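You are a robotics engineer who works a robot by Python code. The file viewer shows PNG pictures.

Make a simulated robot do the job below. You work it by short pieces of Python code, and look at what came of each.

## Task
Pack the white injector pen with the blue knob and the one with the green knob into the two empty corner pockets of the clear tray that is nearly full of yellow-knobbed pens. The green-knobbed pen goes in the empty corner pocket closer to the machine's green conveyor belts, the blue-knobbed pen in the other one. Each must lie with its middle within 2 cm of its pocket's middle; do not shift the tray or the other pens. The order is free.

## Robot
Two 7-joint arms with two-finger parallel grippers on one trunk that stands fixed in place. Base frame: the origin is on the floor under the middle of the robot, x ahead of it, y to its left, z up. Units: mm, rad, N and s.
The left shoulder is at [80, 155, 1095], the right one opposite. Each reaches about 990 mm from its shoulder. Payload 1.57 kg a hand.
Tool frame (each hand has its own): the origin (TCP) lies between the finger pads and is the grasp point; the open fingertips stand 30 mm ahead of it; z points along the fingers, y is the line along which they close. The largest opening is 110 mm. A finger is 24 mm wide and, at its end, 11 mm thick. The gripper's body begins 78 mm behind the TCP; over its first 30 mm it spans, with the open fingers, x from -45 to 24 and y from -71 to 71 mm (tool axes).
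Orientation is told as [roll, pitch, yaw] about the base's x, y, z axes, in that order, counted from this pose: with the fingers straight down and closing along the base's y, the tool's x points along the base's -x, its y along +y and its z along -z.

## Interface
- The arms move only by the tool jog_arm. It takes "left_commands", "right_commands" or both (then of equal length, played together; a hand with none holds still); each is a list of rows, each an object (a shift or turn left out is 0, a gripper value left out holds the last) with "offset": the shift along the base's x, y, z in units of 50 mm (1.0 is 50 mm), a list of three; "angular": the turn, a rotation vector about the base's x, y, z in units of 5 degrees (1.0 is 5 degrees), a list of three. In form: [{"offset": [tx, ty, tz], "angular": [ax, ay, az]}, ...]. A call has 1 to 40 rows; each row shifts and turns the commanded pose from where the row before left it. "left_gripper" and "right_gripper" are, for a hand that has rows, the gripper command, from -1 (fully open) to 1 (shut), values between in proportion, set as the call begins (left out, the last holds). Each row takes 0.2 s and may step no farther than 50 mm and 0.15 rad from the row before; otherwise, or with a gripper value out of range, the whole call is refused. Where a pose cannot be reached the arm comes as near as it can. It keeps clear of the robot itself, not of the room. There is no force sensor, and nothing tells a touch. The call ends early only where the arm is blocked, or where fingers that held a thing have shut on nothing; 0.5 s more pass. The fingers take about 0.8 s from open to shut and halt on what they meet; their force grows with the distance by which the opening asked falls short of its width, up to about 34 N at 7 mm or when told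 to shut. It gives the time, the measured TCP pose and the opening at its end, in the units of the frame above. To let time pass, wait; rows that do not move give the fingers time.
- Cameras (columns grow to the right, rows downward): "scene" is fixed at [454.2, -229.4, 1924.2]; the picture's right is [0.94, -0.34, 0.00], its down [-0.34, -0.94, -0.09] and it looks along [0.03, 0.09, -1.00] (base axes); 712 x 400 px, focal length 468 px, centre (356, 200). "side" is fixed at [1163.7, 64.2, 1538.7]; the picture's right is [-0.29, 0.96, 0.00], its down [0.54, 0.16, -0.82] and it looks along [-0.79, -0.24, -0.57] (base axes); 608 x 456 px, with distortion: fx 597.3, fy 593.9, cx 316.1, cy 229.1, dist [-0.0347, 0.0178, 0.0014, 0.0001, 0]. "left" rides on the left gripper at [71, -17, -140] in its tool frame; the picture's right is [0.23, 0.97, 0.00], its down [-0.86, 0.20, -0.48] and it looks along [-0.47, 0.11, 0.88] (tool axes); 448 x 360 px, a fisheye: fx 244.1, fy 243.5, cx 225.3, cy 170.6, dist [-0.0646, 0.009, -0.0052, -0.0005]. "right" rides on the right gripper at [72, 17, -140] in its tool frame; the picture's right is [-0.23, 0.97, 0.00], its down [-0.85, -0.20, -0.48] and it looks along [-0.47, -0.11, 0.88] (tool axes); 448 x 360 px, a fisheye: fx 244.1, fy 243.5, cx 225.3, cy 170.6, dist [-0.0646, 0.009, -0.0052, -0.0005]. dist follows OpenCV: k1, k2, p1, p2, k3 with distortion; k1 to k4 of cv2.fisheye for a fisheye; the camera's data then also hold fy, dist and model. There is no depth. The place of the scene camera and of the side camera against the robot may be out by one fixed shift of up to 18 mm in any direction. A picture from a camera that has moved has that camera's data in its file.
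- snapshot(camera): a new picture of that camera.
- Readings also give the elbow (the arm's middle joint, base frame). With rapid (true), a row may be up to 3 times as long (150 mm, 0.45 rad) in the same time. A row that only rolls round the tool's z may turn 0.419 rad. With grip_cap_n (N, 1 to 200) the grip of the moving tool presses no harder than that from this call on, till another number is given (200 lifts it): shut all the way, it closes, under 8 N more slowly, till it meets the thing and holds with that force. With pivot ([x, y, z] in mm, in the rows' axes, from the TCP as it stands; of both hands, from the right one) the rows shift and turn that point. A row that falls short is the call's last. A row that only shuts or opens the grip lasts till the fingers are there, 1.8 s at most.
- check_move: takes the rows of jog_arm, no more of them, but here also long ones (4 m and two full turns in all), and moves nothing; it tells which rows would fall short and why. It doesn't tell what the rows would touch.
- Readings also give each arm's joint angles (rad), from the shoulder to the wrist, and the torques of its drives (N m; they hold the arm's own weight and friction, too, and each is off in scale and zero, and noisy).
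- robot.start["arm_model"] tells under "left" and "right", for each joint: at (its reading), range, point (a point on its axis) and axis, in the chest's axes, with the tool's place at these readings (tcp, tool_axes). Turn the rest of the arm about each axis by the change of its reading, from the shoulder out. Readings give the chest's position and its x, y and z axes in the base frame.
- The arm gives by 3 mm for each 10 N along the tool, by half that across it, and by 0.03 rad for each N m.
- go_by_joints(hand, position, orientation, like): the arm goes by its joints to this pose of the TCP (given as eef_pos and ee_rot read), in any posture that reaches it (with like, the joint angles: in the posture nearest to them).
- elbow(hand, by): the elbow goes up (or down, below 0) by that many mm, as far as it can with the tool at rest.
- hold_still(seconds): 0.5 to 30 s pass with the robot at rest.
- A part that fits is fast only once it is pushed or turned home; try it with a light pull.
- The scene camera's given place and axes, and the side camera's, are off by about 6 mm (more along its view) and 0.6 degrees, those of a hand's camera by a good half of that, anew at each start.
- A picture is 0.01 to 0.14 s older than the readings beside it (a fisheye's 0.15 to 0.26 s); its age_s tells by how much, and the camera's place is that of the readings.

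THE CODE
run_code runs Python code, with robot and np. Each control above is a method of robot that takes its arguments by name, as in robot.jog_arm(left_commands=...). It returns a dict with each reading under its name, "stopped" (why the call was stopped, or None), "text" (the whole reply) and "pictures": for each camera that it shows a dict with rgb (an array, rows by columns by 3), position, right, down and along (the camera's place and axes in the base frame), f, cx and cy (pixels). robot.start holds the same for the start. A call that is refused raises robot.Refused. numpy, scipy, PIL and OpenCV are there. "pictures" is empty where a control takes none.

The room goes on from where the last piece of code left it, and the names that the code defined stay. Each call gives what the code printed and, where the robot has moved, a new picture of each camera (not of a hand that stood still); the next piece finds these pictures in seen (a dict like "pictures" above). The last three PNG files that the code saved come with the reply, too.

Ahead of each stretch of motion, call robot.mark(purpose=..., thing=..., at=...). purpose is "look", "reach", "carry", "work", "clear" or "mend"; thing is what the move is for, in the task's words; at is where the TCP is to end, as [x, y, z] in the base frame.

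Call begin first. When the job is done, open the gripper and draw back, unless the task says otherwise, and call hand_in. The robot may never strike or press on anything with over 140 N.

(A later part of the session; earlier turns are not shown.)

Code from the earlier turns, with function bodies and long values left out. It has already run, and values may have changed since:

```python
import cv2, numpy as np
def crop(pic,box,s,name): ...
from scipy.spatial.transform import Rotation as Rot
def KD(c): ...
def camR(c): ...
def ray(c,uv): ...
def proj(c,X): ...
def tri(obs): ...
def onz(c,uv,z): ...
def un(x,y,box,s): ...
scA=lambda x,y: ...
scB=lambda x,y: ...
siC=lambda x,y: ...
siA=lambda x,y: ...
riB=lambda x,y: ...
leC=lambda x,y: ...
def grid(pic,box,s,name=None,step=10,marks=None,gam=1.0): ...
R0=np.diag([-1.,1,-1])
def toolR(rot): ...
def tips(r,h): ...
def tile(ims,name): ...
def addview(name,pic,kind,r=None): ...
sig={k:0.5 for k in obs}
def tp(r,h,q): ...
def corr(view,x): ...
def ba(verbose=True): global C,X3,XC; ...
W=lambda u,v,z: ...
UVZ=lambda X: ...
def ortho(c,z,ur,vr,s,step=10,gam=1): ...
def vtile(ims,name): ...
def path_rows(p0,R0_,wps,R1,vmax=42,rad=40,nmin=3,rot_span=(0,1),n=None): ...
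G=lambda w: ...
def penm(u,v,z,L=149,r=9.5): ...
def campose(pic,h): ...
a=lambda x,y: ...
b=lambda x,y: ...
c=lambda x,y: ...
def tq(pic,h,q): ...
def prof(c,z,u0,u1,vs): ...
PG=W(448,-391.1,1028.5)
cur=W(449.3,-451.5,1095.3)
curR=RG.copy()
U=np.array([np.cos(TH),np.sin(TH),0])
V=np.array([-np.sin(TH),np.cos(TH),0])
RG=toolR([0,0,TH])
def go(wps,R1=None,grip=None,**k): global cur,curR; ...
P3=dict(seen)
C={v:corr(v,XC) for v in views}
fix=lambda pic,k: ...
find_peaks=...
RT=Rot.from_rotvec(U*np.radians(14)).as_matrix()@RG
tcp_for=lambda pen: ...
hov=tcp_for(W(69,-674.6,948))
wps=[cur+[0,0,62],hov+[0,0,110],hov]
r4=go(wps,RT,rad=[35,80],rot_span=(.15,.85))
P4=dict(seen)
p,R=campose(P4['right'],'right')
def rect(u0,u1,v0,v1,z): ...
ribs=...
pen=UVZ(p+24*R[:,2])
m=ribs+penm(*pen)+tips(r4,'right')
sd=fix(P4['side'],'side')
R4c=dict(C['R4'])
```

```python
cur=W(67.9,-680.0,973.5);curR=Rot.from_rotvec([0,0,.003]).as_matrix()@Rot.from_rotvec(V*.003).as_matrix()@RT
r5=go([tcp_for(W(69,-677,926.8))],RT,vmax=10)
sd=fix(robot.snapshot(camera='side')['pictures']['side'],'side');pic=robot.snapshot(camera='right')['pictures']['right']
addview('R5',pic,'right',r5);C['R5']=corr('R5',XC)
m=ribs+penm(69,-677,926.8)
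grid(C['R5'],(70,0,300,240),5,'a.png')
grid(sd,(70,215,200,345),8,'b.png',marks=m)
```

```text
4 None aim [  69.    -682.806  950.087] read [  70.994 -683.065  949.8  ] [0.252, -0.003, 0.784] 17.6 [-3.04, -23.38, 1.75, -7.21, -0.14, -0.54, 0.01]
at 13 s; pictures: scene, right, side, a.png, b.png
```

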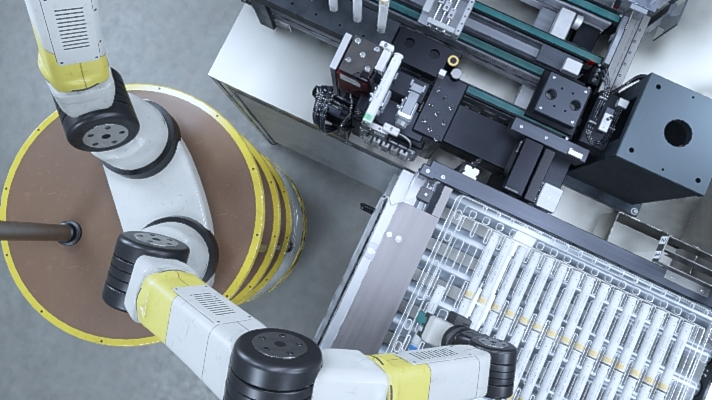

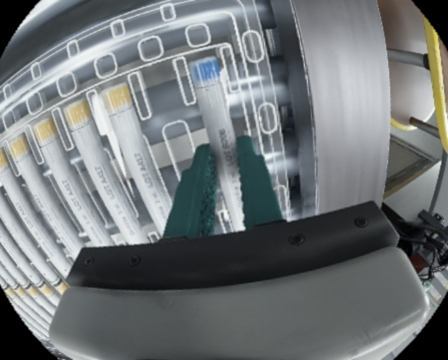

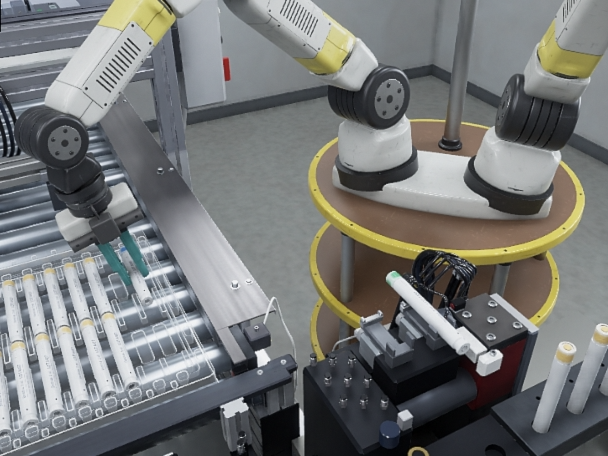

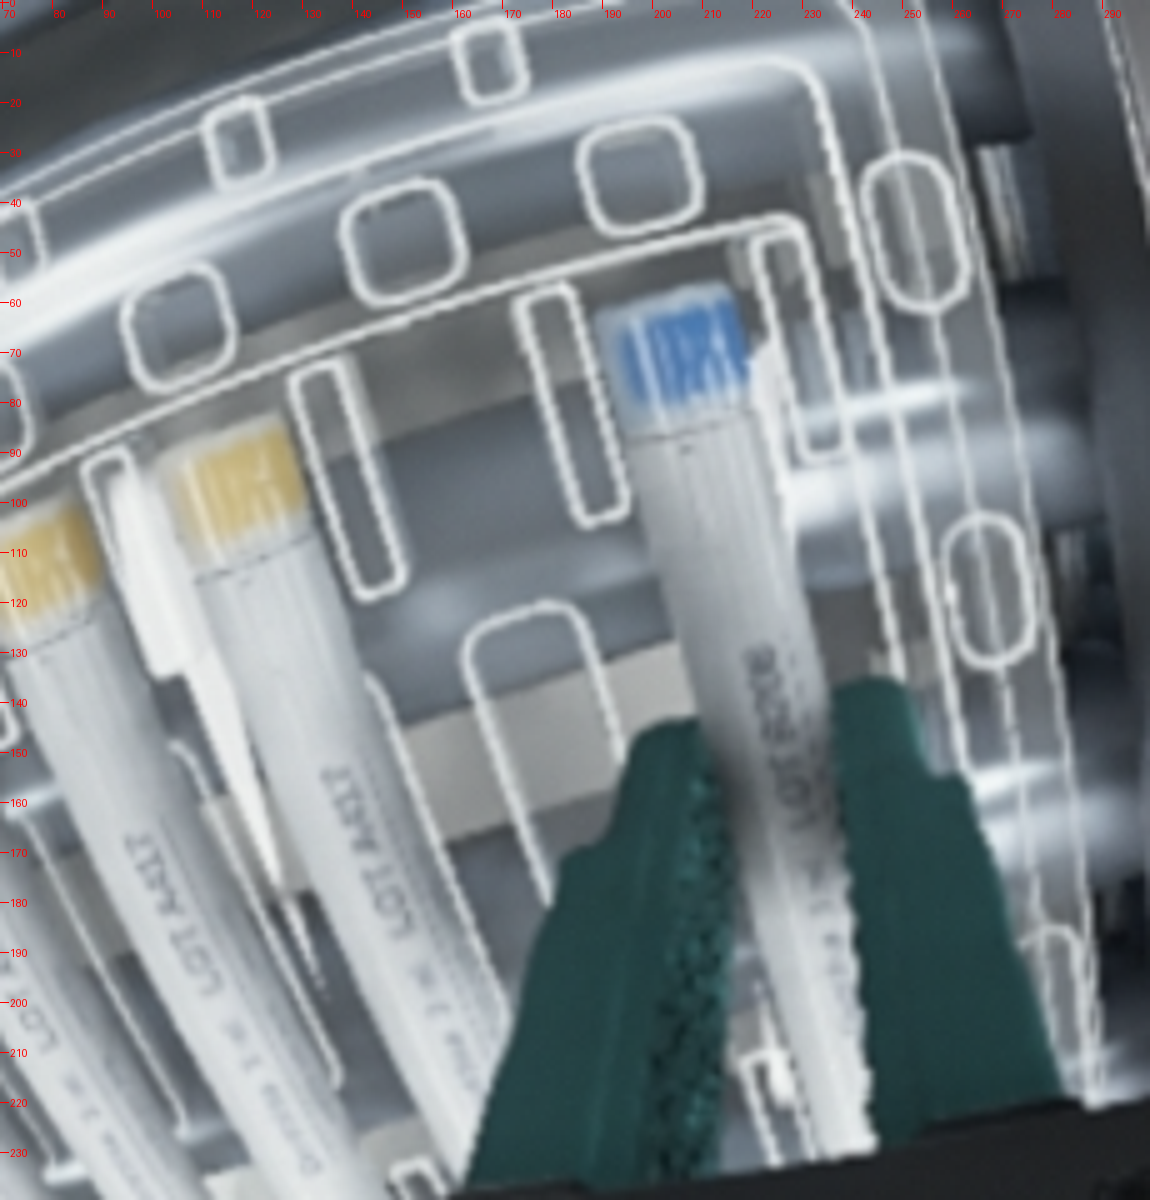

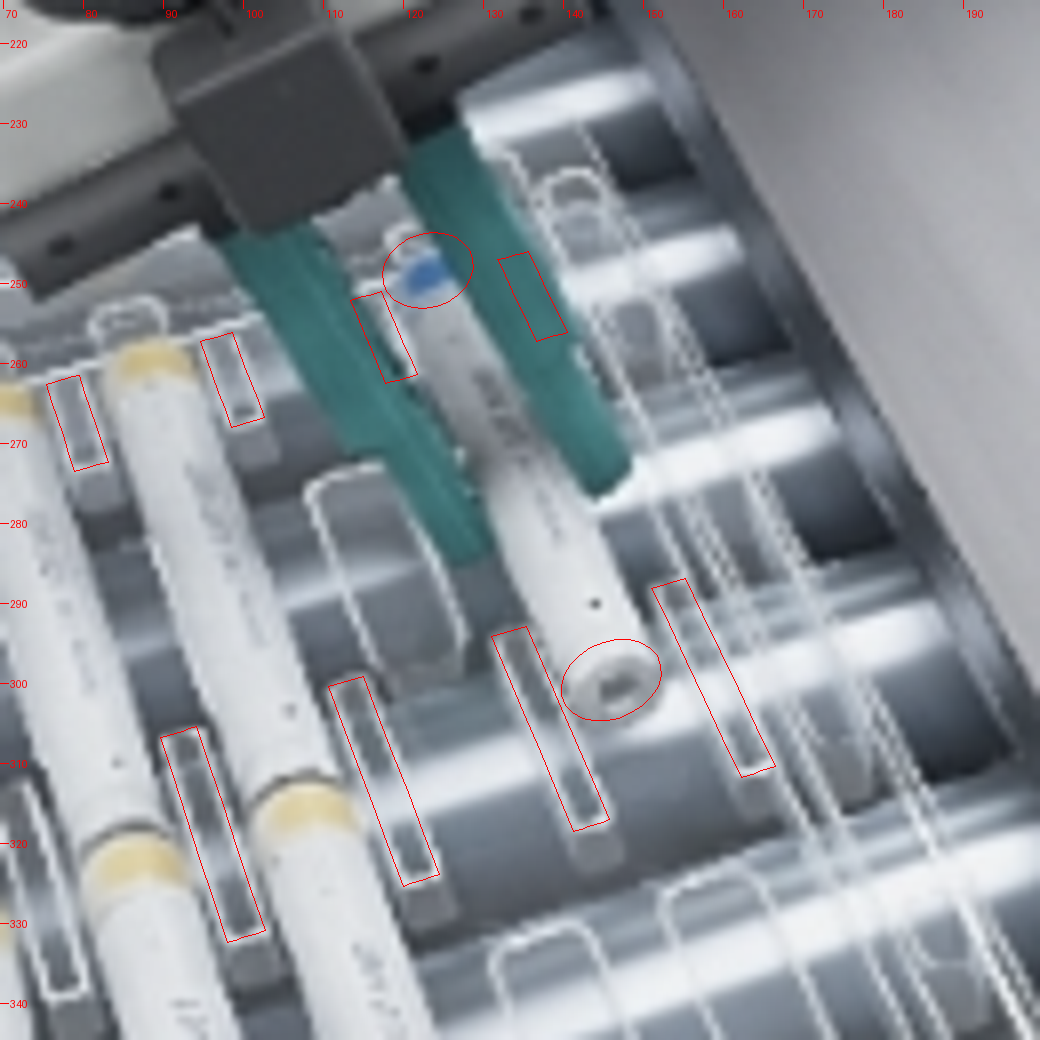

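```python
up=cur-60*RT[:,2]
robot.mark(purpose='clear',thing='white injector pen with the blue knob',at=up.tolist())
r6=robot.jog_arm(right_commands=[{'offset':[0,0,0]}],right_gripper=G(22.8))
print(r6['right_gripper_width'],r6['stopped'])
pic=robot.snapshot(camera='right')['pictures']['right']
grid(pic,(70,0,300,240),4,'a.png')
grid(fix(robot.snapshot(camera='side')['pictures']['side'],'side'),(70,215,200,345),8,'b.png',marks=ribs+penm(70.5,-675,922.5))
```

```text
22.8 None
at 14 s; pictures: scene, right, side, a.png, b.png
```

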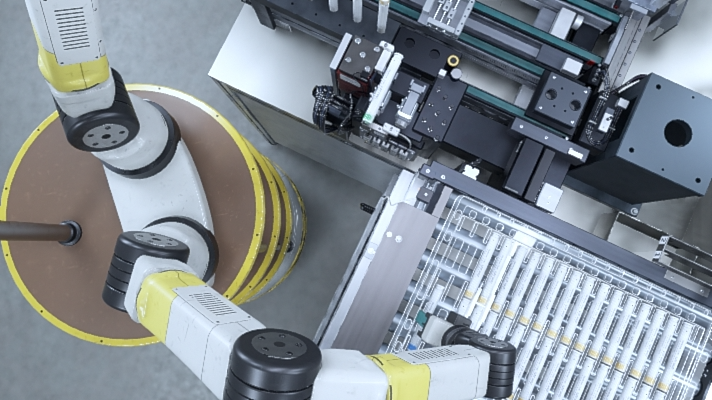

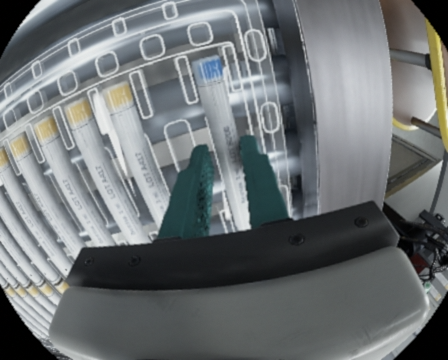

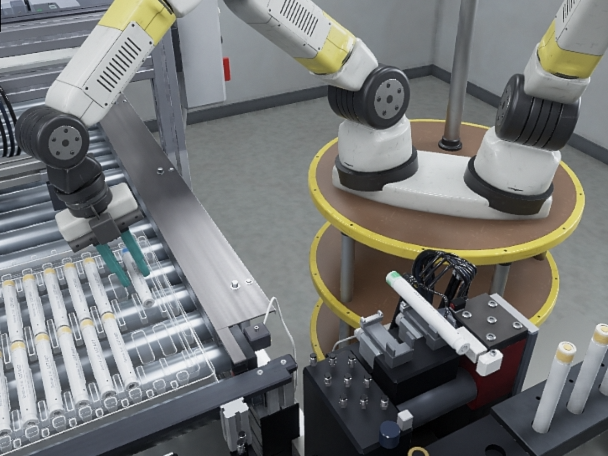

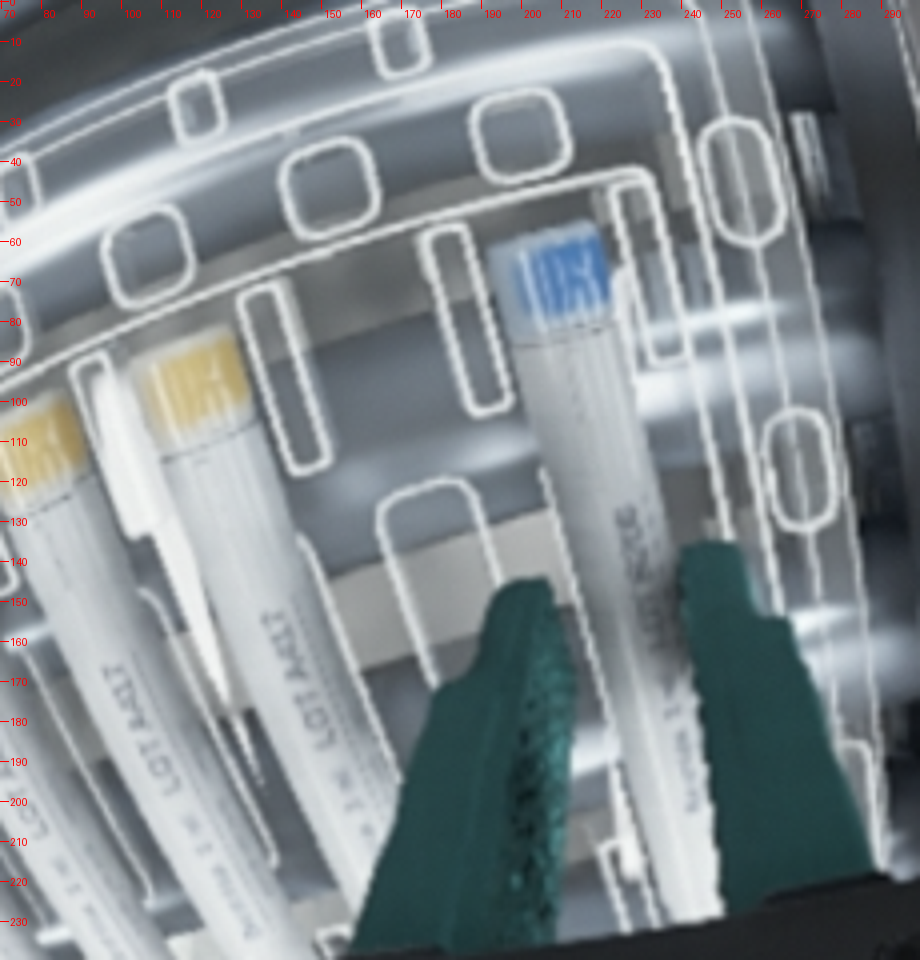

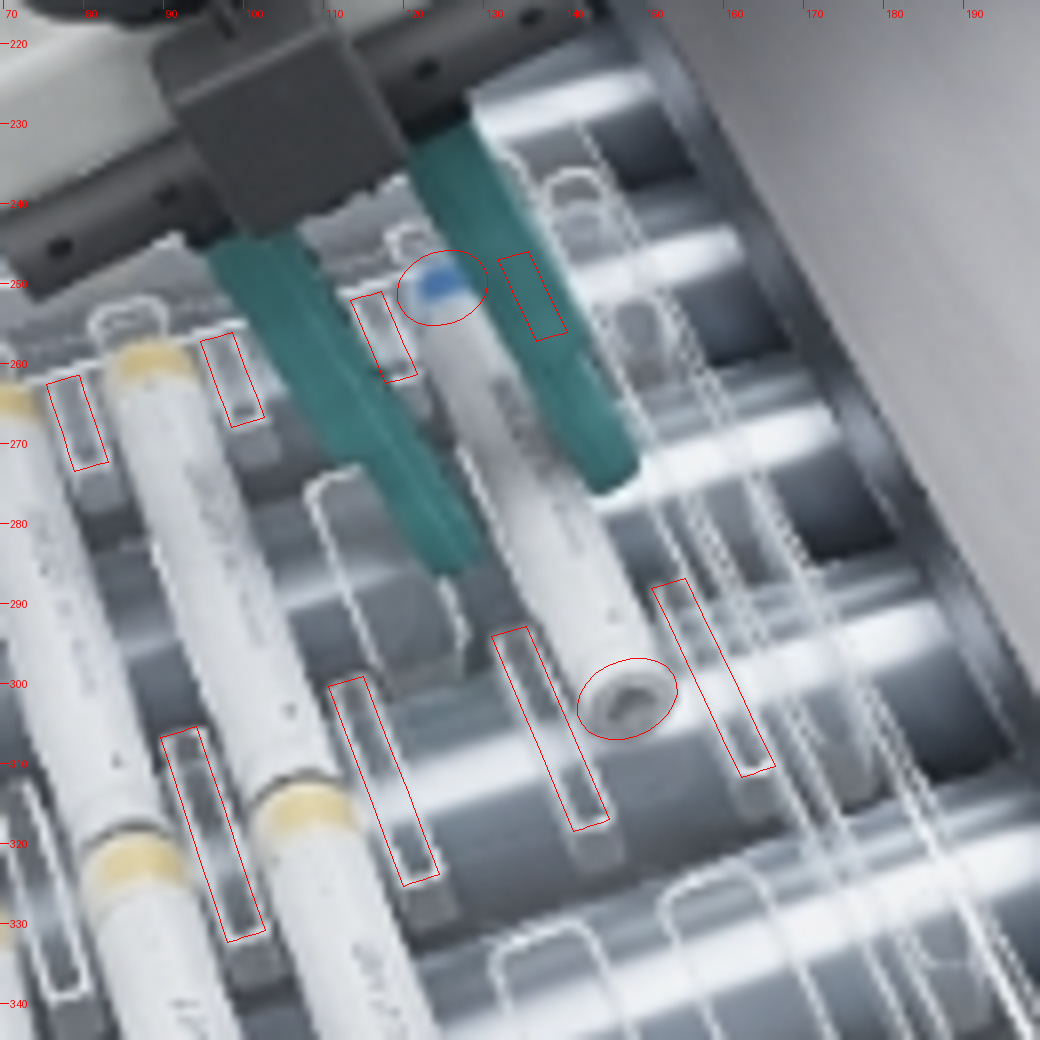

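```python
up=cur+W(0,-6,40)
robot.mark(purpose='clear',thing='white injector pen with the blue knob',at=up.tolist())
go([up],vmax=25)
cur=cur+W(1.1,-.9,-2.0);curR=Rot.from_rotvec([0,0,-.003]).as_matrix()@Rot.from_rotvec(-V*.003).as_matrix()@RT
robot.mark(purpose='reach',thing='white injector pen with the green knob',at=(PG+[0,0,24]).tolist())
r7=go([W(170,-610,1095),PG+[0,0,95],PG+[0,0,60]],RG,rad=[90,45],rot_span=(0,.85))
```

```text
3 None aim [  69.    -688.806  990.087] read [  70.711 -689.712  988.3  ] [0.242, -0.005, 0.784] 22.5 [-2.85, -23.0, 2.18, -6.38, 0.14, 0.33, -0.1]
20 None aim [ 445.259 -394.218 1088.5  ] read [ 444.346 -392.02  1089.6  ] [0.0, -0.004, 0.782] 22.5 [-3.3, -20.03, 3.08, -7.1, 0.13, -0.06, -0.1]
at 20 s; pictures: scene, right, side
```

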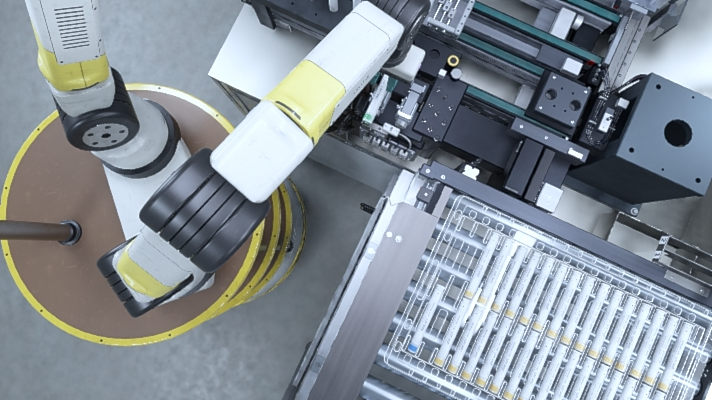

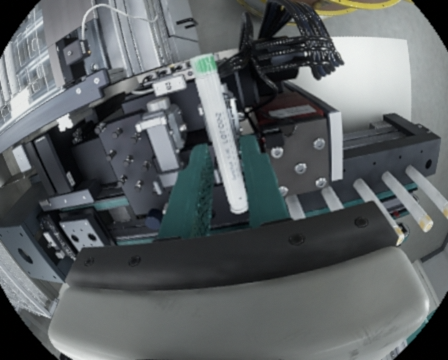

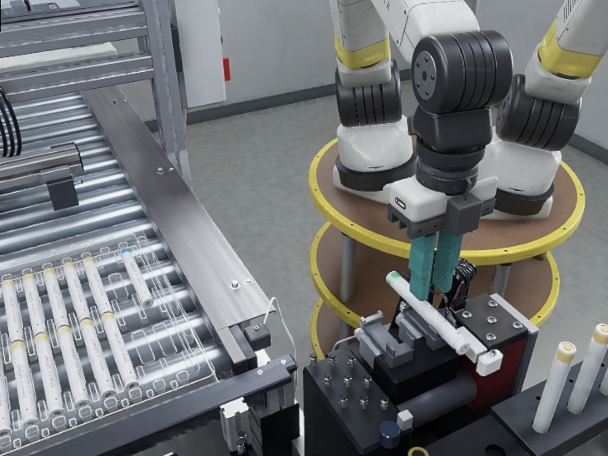

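```python
P7=dict(seen);addview('R7',P7['right'],'right',r7);C['R7']=corr('R7',XC)
print(UVZ(campose(P7['right'],'right')[0]))
m=[[X3[k]] for k in X3 if sig[k]<1]+tips(r7,'right')+penm(*UVZ(PG))
grid(C['R7'],(50,10,350,240),5,'a.png',marks=m)
sd=fix(P7['side'],'side')
grid(sd,(365,240,505,370),7,'b.png',marks=m)
vtile([ortho(c_,923,(-40,350),(-760,-620),3.5) for c_ in(fix(P7['scene'],'scene'),sd)],'c.png')
```

```text
[ 445.368 -393.152 1090.229]
at 20 s; pictures: a.png, b.png, c.png
```

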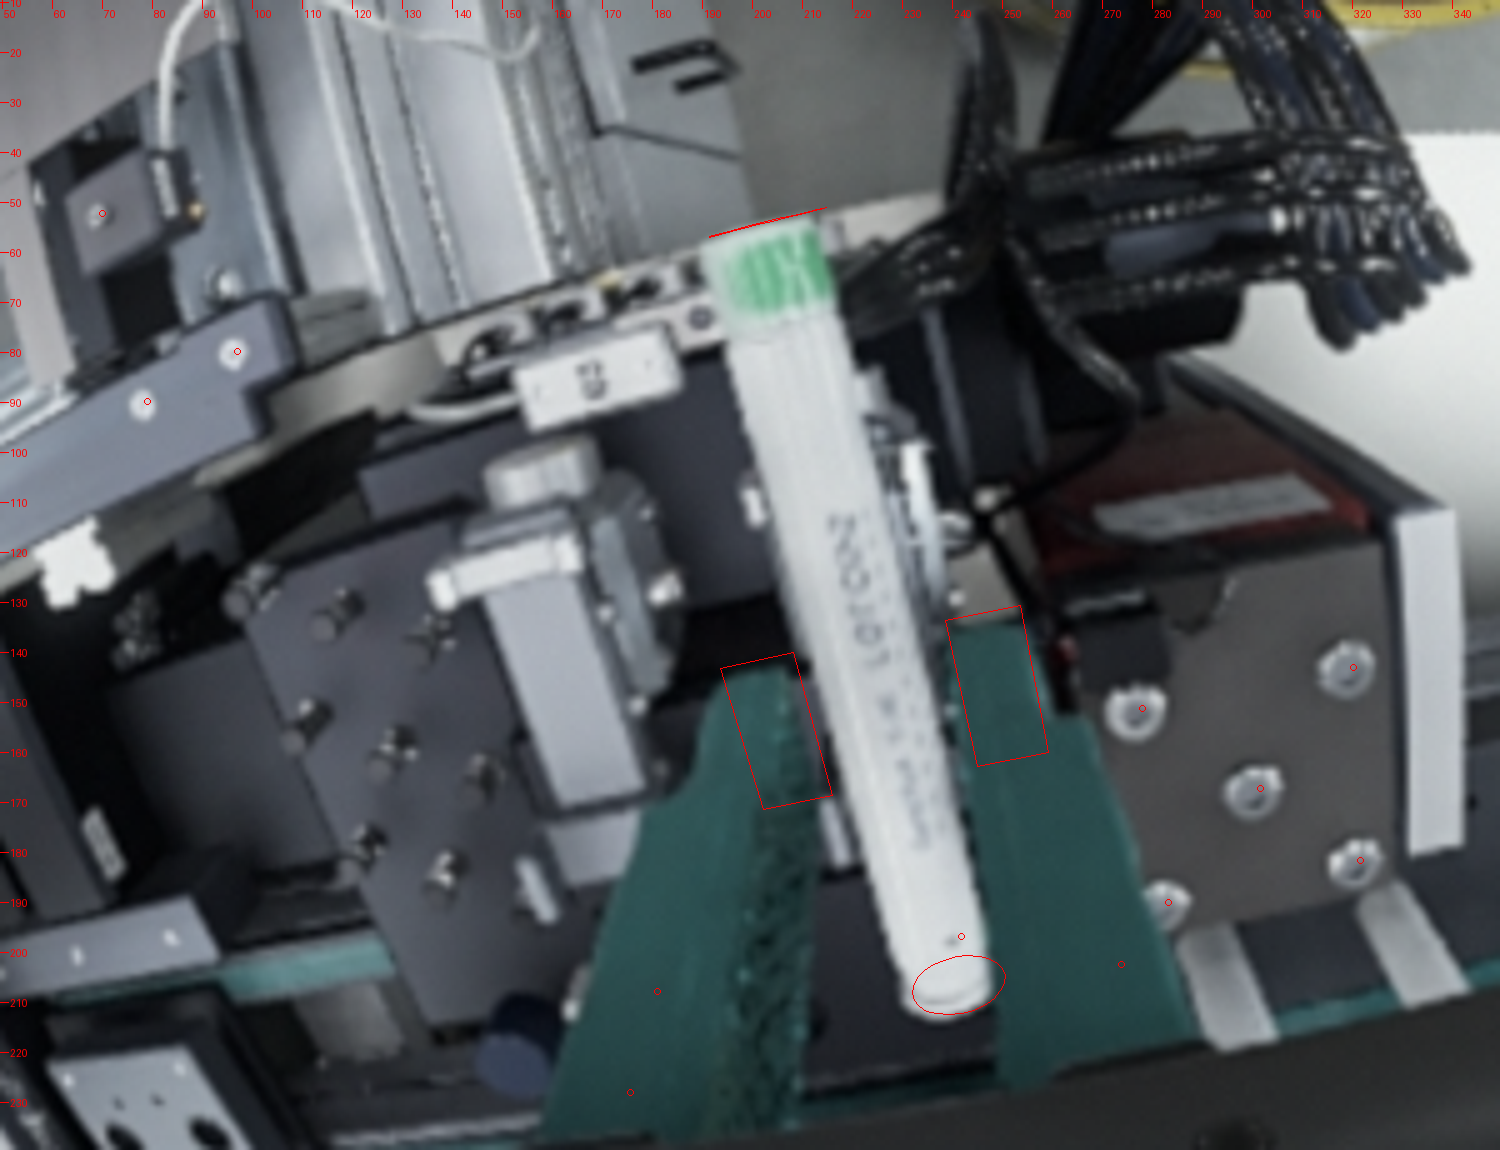

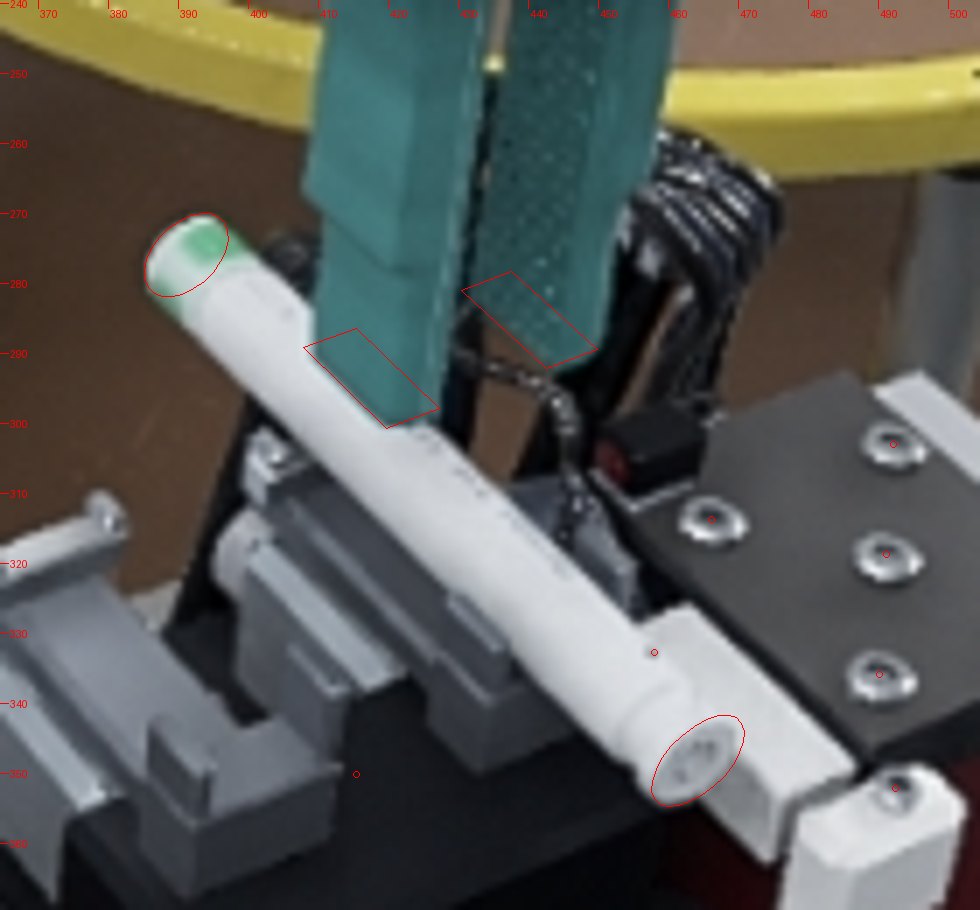

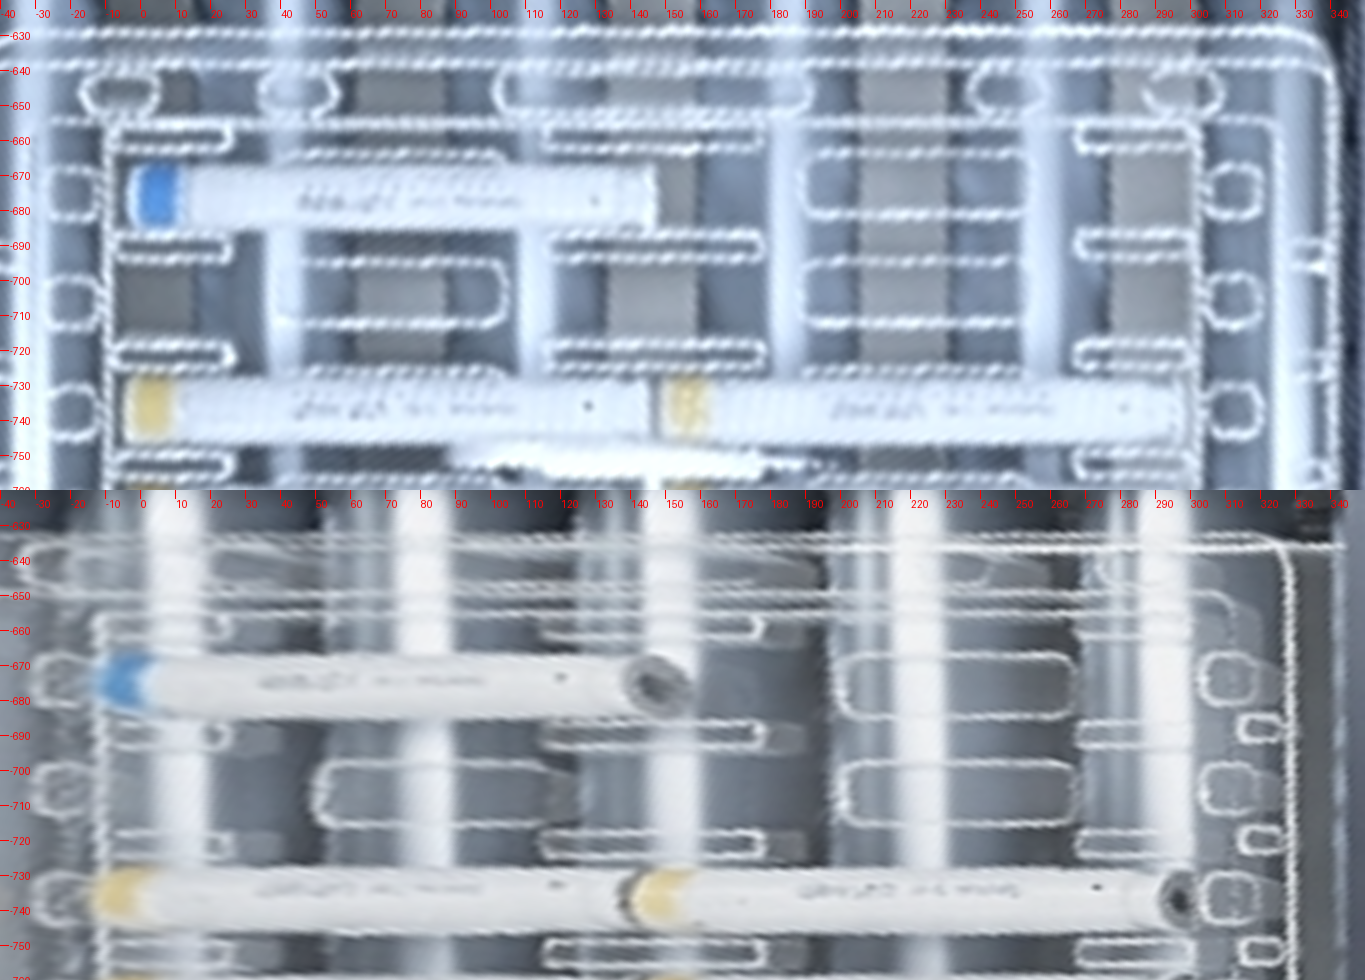

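```python
cur=W(444.8,-391.8,1089.5);curR=Rot.from_rotvec([0,0,-.002]).as_matrix()@Rot.from_rotvec(-V*.002).as_matrix()@RG
r8=go([PG+[0,0,50],PG+[0,0,24]],RG,grip=G(30),n=5,rad=6)
r9=robot.jog_arm(right_commands=[{'offset':[0,0,0]}],right_gripper=1,grip_cap_n=15)
print(r9['right_gripper_width'],UVZ(np.array(r9['right_eef_pos'])),r9['right_ee_rot'])
pic=robot.snapshot(camera='right')['pictures']['right']
tile([grid(pic,(160,30,290,240),4),grid(P3['right'],(160,30,290,240),4)],'a.png')
grid(fix(robot.snapshot(camera='side')['pictures']['side'],'side'),(365,240,505,370),7,'b.png',marks=tips(r9,'right')+penm(*UVZ(PG)))
```

```text
5 None aim [ 445.259 -394.218 1052.5  ] read [ 444.629 -395.697 1052.5  ] [0.0, -0.002, 0.782] 29.5 [-4.32, -20.45, 3.24, -6.42, 0.18, 0.02, -0.03]
17.5 [ 444.982 -395.909 1053.   ] [0.0, 0.004, 0.787]
at 23 s; pictures: scene, right, side, a.png, b.png
```

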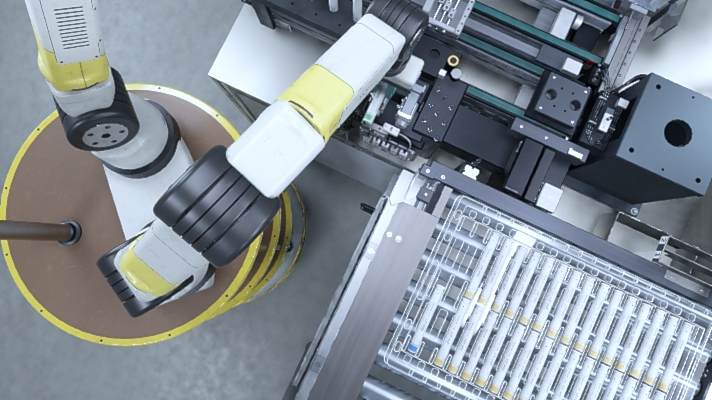

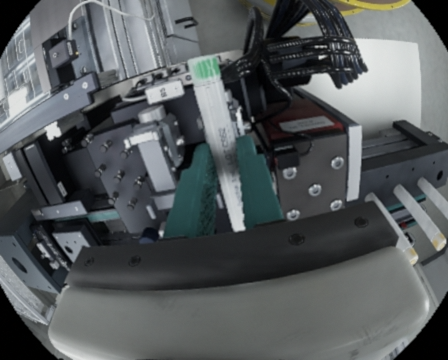

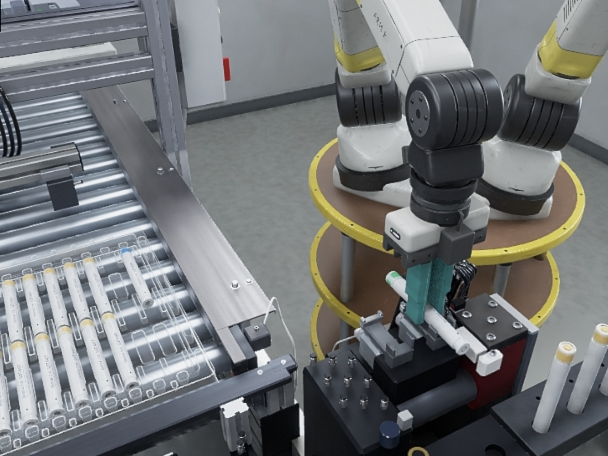

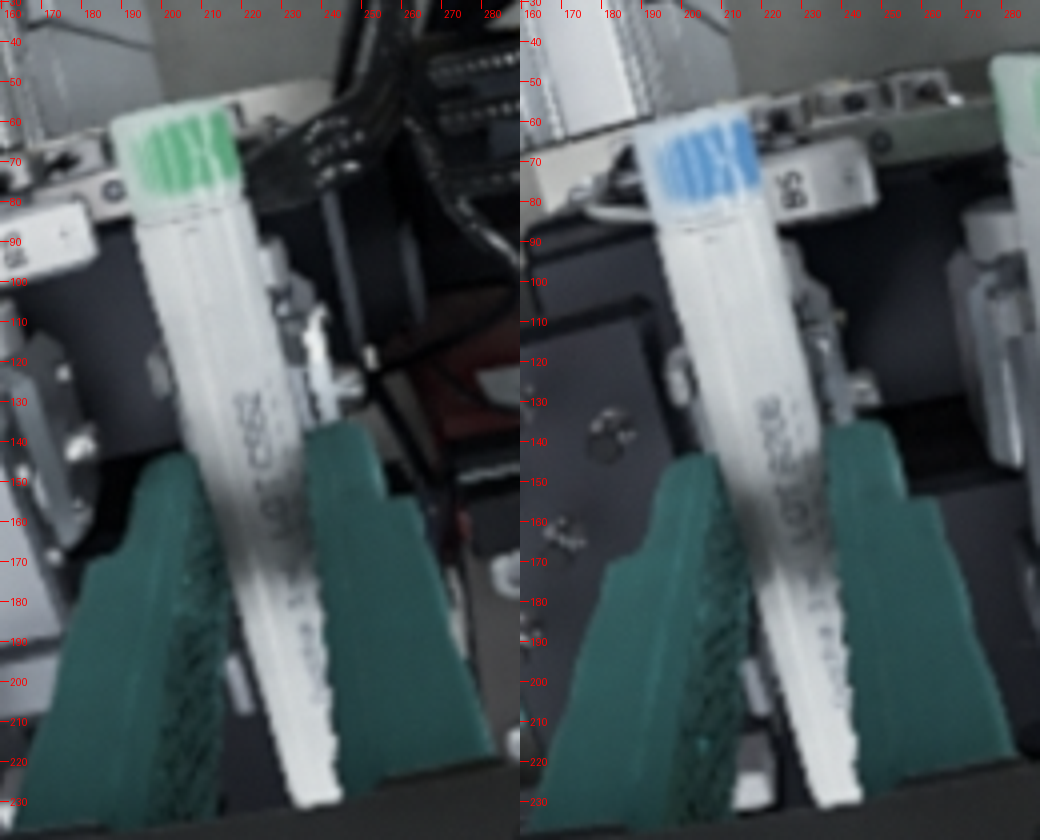

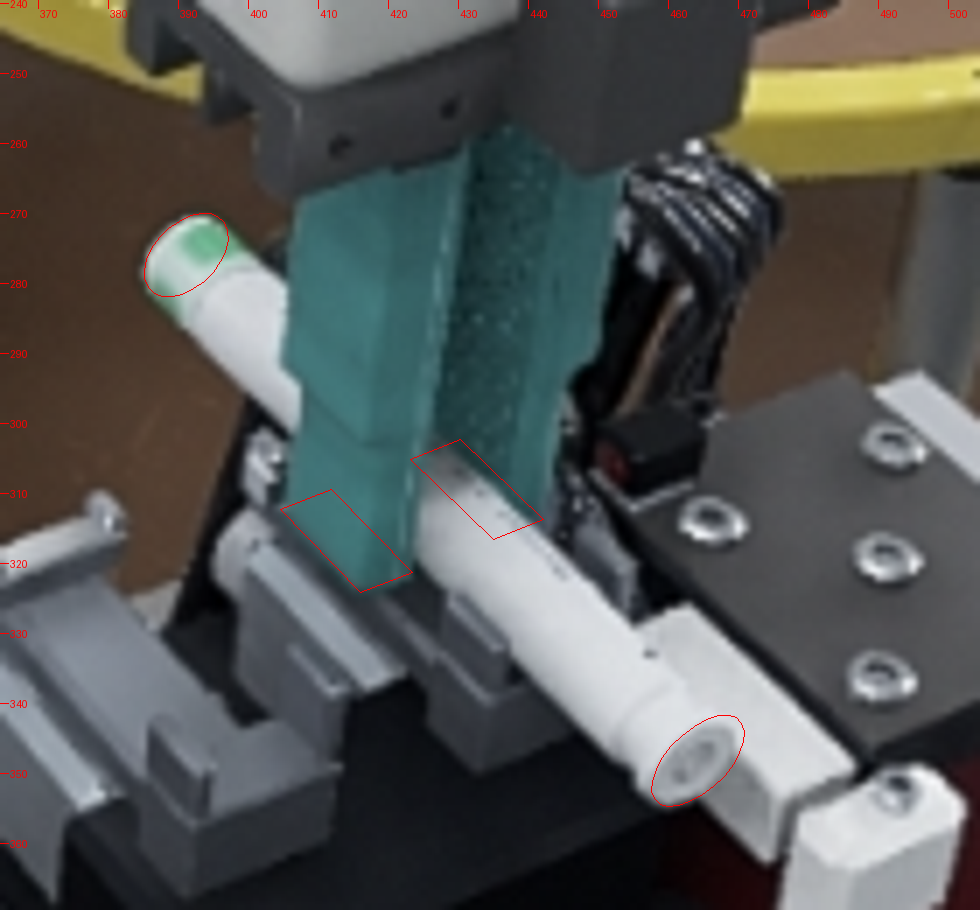

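```python
hov=tcp_for(W(223.7,-676.5,944))
robot.mark(purpose='carry',thing='white injector pen with the green knob',at=tcp_for(W(223.7,-677,926.8)).tolist())
r10=go([cur+[0,0,62],hov+[0,0,120],hov],RT,rad=[35,80],rot_span=(.15,.85))
pic=robot.snapshot(camera='right')['pictures']['right'];sd=fix(robot.snapshot(camera='side')['pictures']['side'],'side');sc=fix(robot.snapshot(camera='scene')['pictures']['scene'],'scene')
addview('R10',pic,'right',r10);C['R10']=corr('R10',XC)
p,R=campose(pic,'right');pen=UVZ(p+24*R[:,2]);print(pen)
grid(C['R10'],(70,0,300,240),5,'a.png',marks=ribs+penm(*pen))
grid(sd,(90,260,220,400),8,'b.png',marks=ribs+penm(*pen)+tips(r10,'right'))
tile([ortho(C['R10'],923,(110,280),(-780,-620),4.5),ortho(C['R10'],pen[2],(110,280),(-780,-620),4.5)],'c.png')
```

```text
19 None aim [ 223.7   -682.306  967.287] read [ 224.648 -685.54   968.9  ] [0.243, 0.0, 0.79] 17.8 [-4.39, -24.99, 2.99, -6.95, 0.18, 0.31, -0.03]
[ 223.977 -679.787  945.361]
at 28 s; pictures: scene, right, side, a.png, b.png, c.png
```

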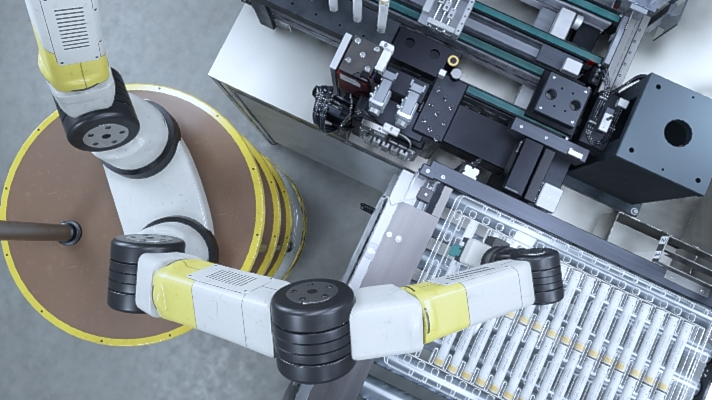

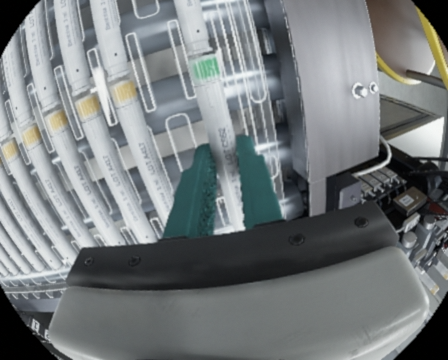

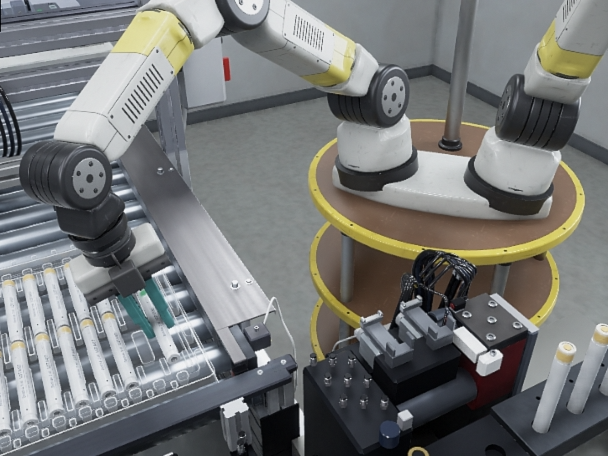

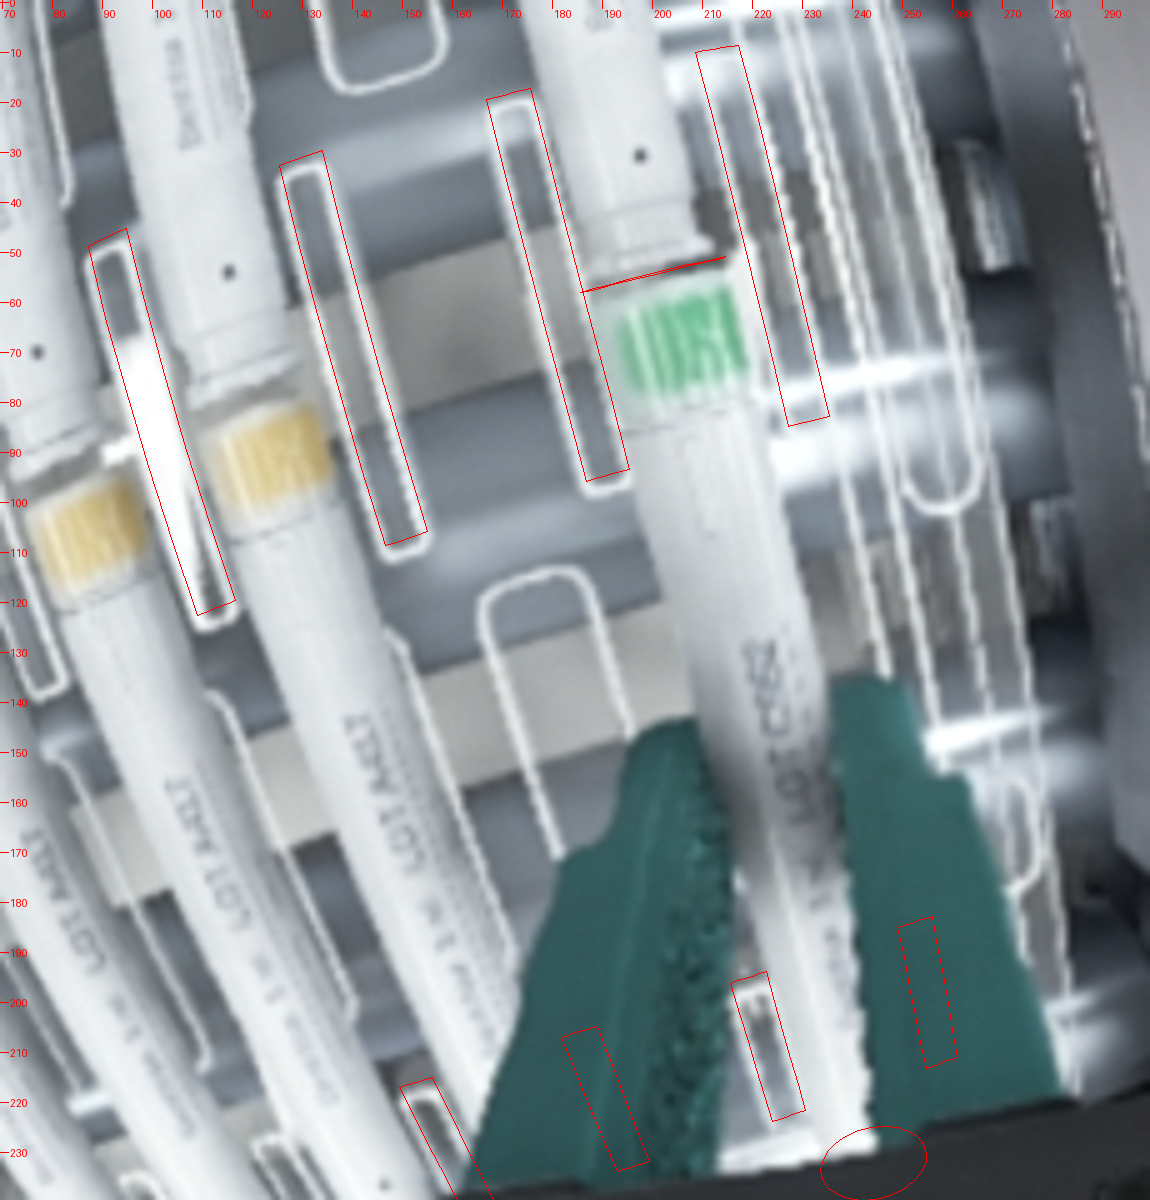

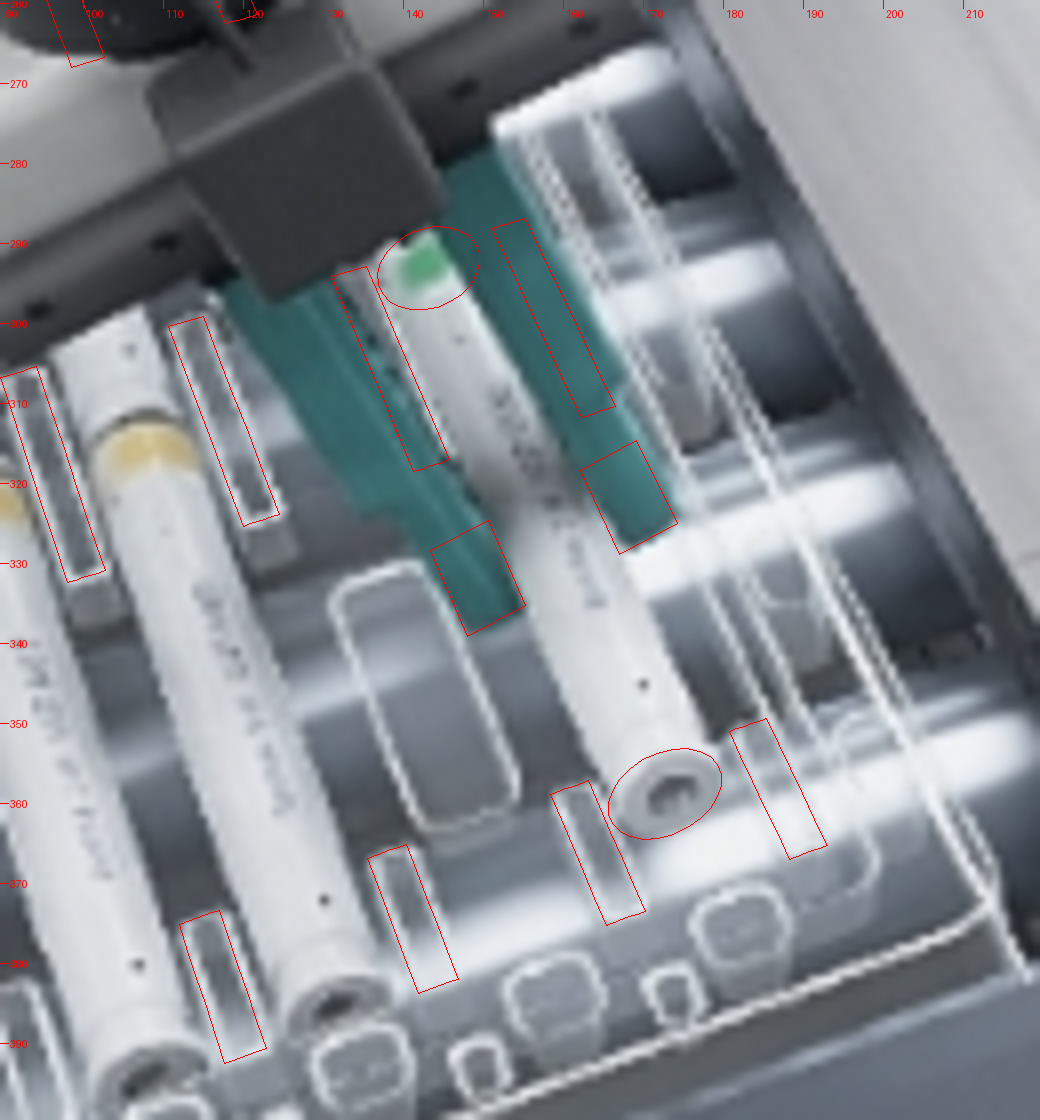

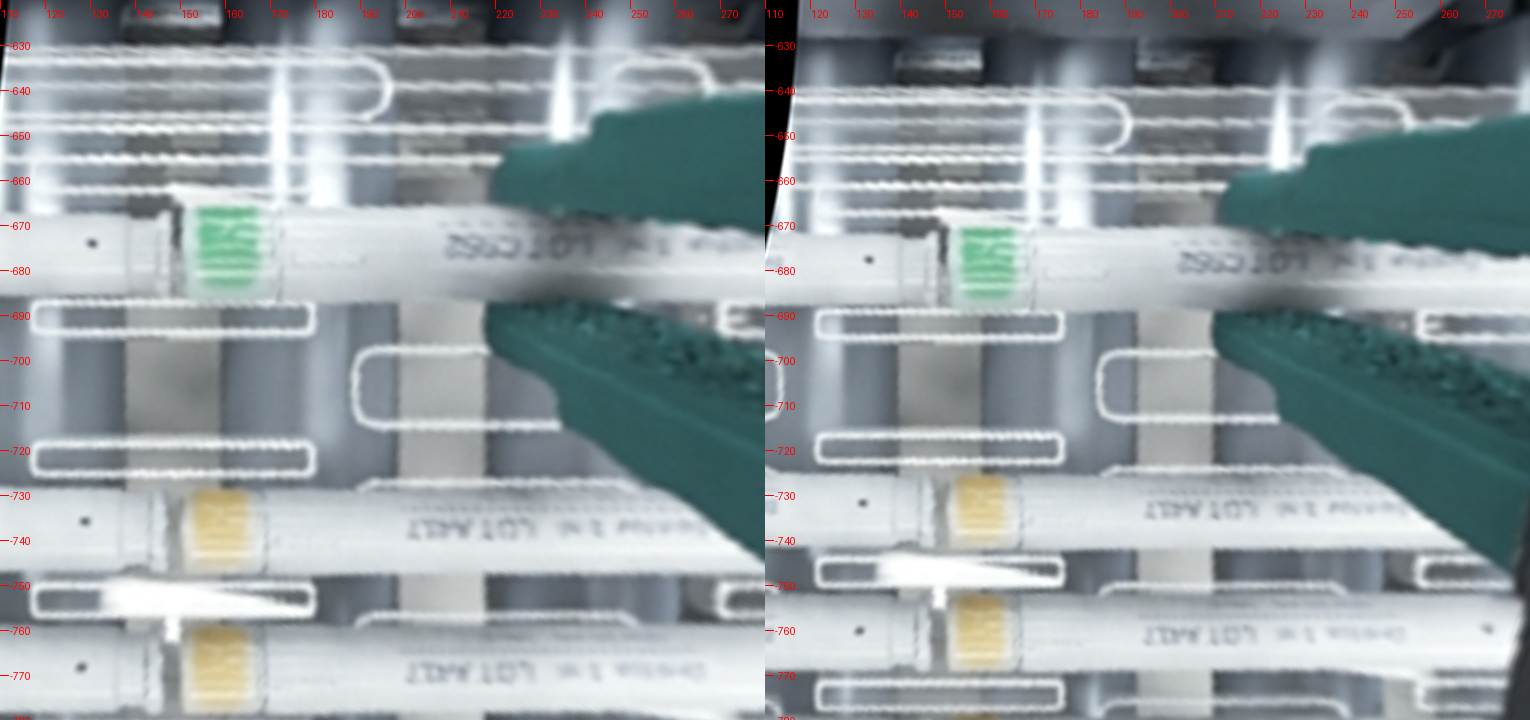

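```python
for r in(r4,r5,r6,r10): print(UVZ(np.array(r['right_eef_pos'])),r['right_ee_rot'],r['right_joint angles'],r['right_joint torques'])
for n,cam,z,rs in(('R10 green',C['R10'],945.4,[(152,166),(185,200)]),('R10 blue',C['R10'],922.5,[(95,110),(115,128)]),('side green',sd,945.4,[(250,260),(270,280)]),('R5 blue',C['R5'],926.8,[(0,12),(35,50)])):
    for u0,u1 in rs:
        vs=np.arange(-696,-655,.1);g=np.gradient(cv2.GaussianBlur(prof(cam,z,u0,u1,vs)[:,None],(1,0),1,sigmaY=3)[:,0])
        i=find_peaks(abs(g),prominence=.7)[0];print(n,u0,[(round(vs[j],1).item(),round(float(g[j]),1)) for j in i])
```

```text
[  67.741 -681.227  973.3  ] [0.241, 0.003, 0.79] [0.609, 0.59, 0.096, 1.504, -0.14, 1.206, -1.241] [-3.64, -22.91, 2.09, -6.43, 0.1, 0.25, -0.03]
[  70.994 -683.065  949.8  ] [0.252, -0.003, 0.784] [0.632, 0.632, 0.12, 1.501, -0.15, 1.175, -1.229] [-3.04, -23.38, 1.75, -7.21, -0.14, -0.54, 0.01]
[  71.983 -684.479  950.9  ] [0.242, -0.005, 0.784] [0.632, 0.628, 0.12, 1.506, -0.15, 1.162, -1.23] [-2.46, -22.34, 1.98, -5.47, 0.06, 0.4, -0.08]
[ 224.648 -685.54   968.9  ] [0.243, 0.0, 0.79] [0.433, 0.775, 0.222, 1.241, -0.19, 1.312, -0.97] [-4.39, -24.99, 2.99, -6.95, 0.18, 0.31, -0.03]
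R10 green 152 [(-695.5, 4.5), (-694.2, -7.8), (-690.0, 5.4), (-688.5, -0.8), (-686.0, -1.1), (-684.2, 3.0), (-682.8, -3.0), (-681.6, 1.3), (-680.4, -1.9), (-679.0, 1.8), (-677.7, -1.1), (-676.4, 1.0), (-675.3, -0.8), (-674.1, 2.2), (-672.6, -3.2), (-670.6, 4.9), (-669.0, -1.0), (-668.0, 1.2), (-666.5, -7.4), (-664.7, 1.2), (-662.3, 6.6), (-660.6, -8.8), (-658.9, 1.6), (-656.2, 7.6)]
R10 green 185 [(-689.1, 2.5), (-670.4, -6.9), (-664.9, 1.3), (-662.3, 5.8), (-660.6, -6.4), (-658.9, 0.8), (-656.2, 6.4)]
R10 blue 95 [(-685.6, 3.8), (-676.7, -0.9), (-671.2, -0.8)]
R10 blue 115 [(-694.6, 3.0), (-692.8, -3.3), (-688.0, 3.8), (-686.5, -4.5), (-685.2, 3.1), (-663.0, 2.4), (-661.1, -2.2), (-656.1, 3.3)]
side green 250 [(-688.6, 3.6), (-669.5, -2.3), (-660.4, 2.3), (-658.5, -2.6), (-655.6, 1.1)]
side green 270 [(-688.5, 6.7), (-676.5, -1.5), (-675.0, 1.6), (-669.7, -8.9), (-667.5, 0.8), (-660.4, 4.0), (-658.5, -5.7), (-655.6, 2.5)]
R5 blue 0 [(-695.3, 7.8), (-693.6, -7.3), (-688.8, 7.6), (-687.4, -6.6), (-686.0, 2.0), (-683.5, -1.1), (-681.8, 4.1), (-680.2, -3.9), (-679.0, 1.2), (-677.9, -1.5), (-676.6, 1.3), (-674.1, 0.9), (-671.9, 2.2), (-670.4, -3.1), (-664.7, 6.1), (-663.0, -8.2), (-661.3, 1.4), (-658.3, 6.9), (-656.4, -9.2)]
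R5 blue 35 [(-687.0, 0.7), (-674.1, 0.9), (-667.9, -5.0), (-658.1, 6.9), (-656.3, -6.8)]
at 28 s; pictures: none, as the robot has not moved
```

```python
cur=tcp_for(W(224,-679.3,945.4));curR=Rot.from_rotvec([0,0,.004]).as_matrix()@RT
r11=go([tcp_for(W(223.6,-676.2,936)),tcp_for(W(223.5,-675.8,927.2))],RT,n=4,rad=4)
pic=robot.snapshot(camera='right')['pictures']['right'];sd=fix(robot.snapshot(camera='side')['pictures']['side'],'side')
addview('R11',pic,'right',r11);C['R11']=corr('R11',XC)
p,R=campose(pic,'right');pen=UVZ(p+24*R[:,2]);print(pen)
grid(C['R11'],(70,0,300,240),5,'a.png')
grid(sd,(90,260,220,400),8,'b.png',marks=ribs+penm(223.5,-675.8,927.2))
```

```text
4 None aim [ 223.5   -681.606  950.487] read [ 223.658 -680.449  949.2  ] [0.247, 0.001, 0.78] 17.8 [-4.3, -25.22, 2.97, -6.65, 0.18, 0.19, -0.04]
[ 223.648 -676.05   924.968]
at 29 s; pictures: scene, right, side, a.png, b.png
```

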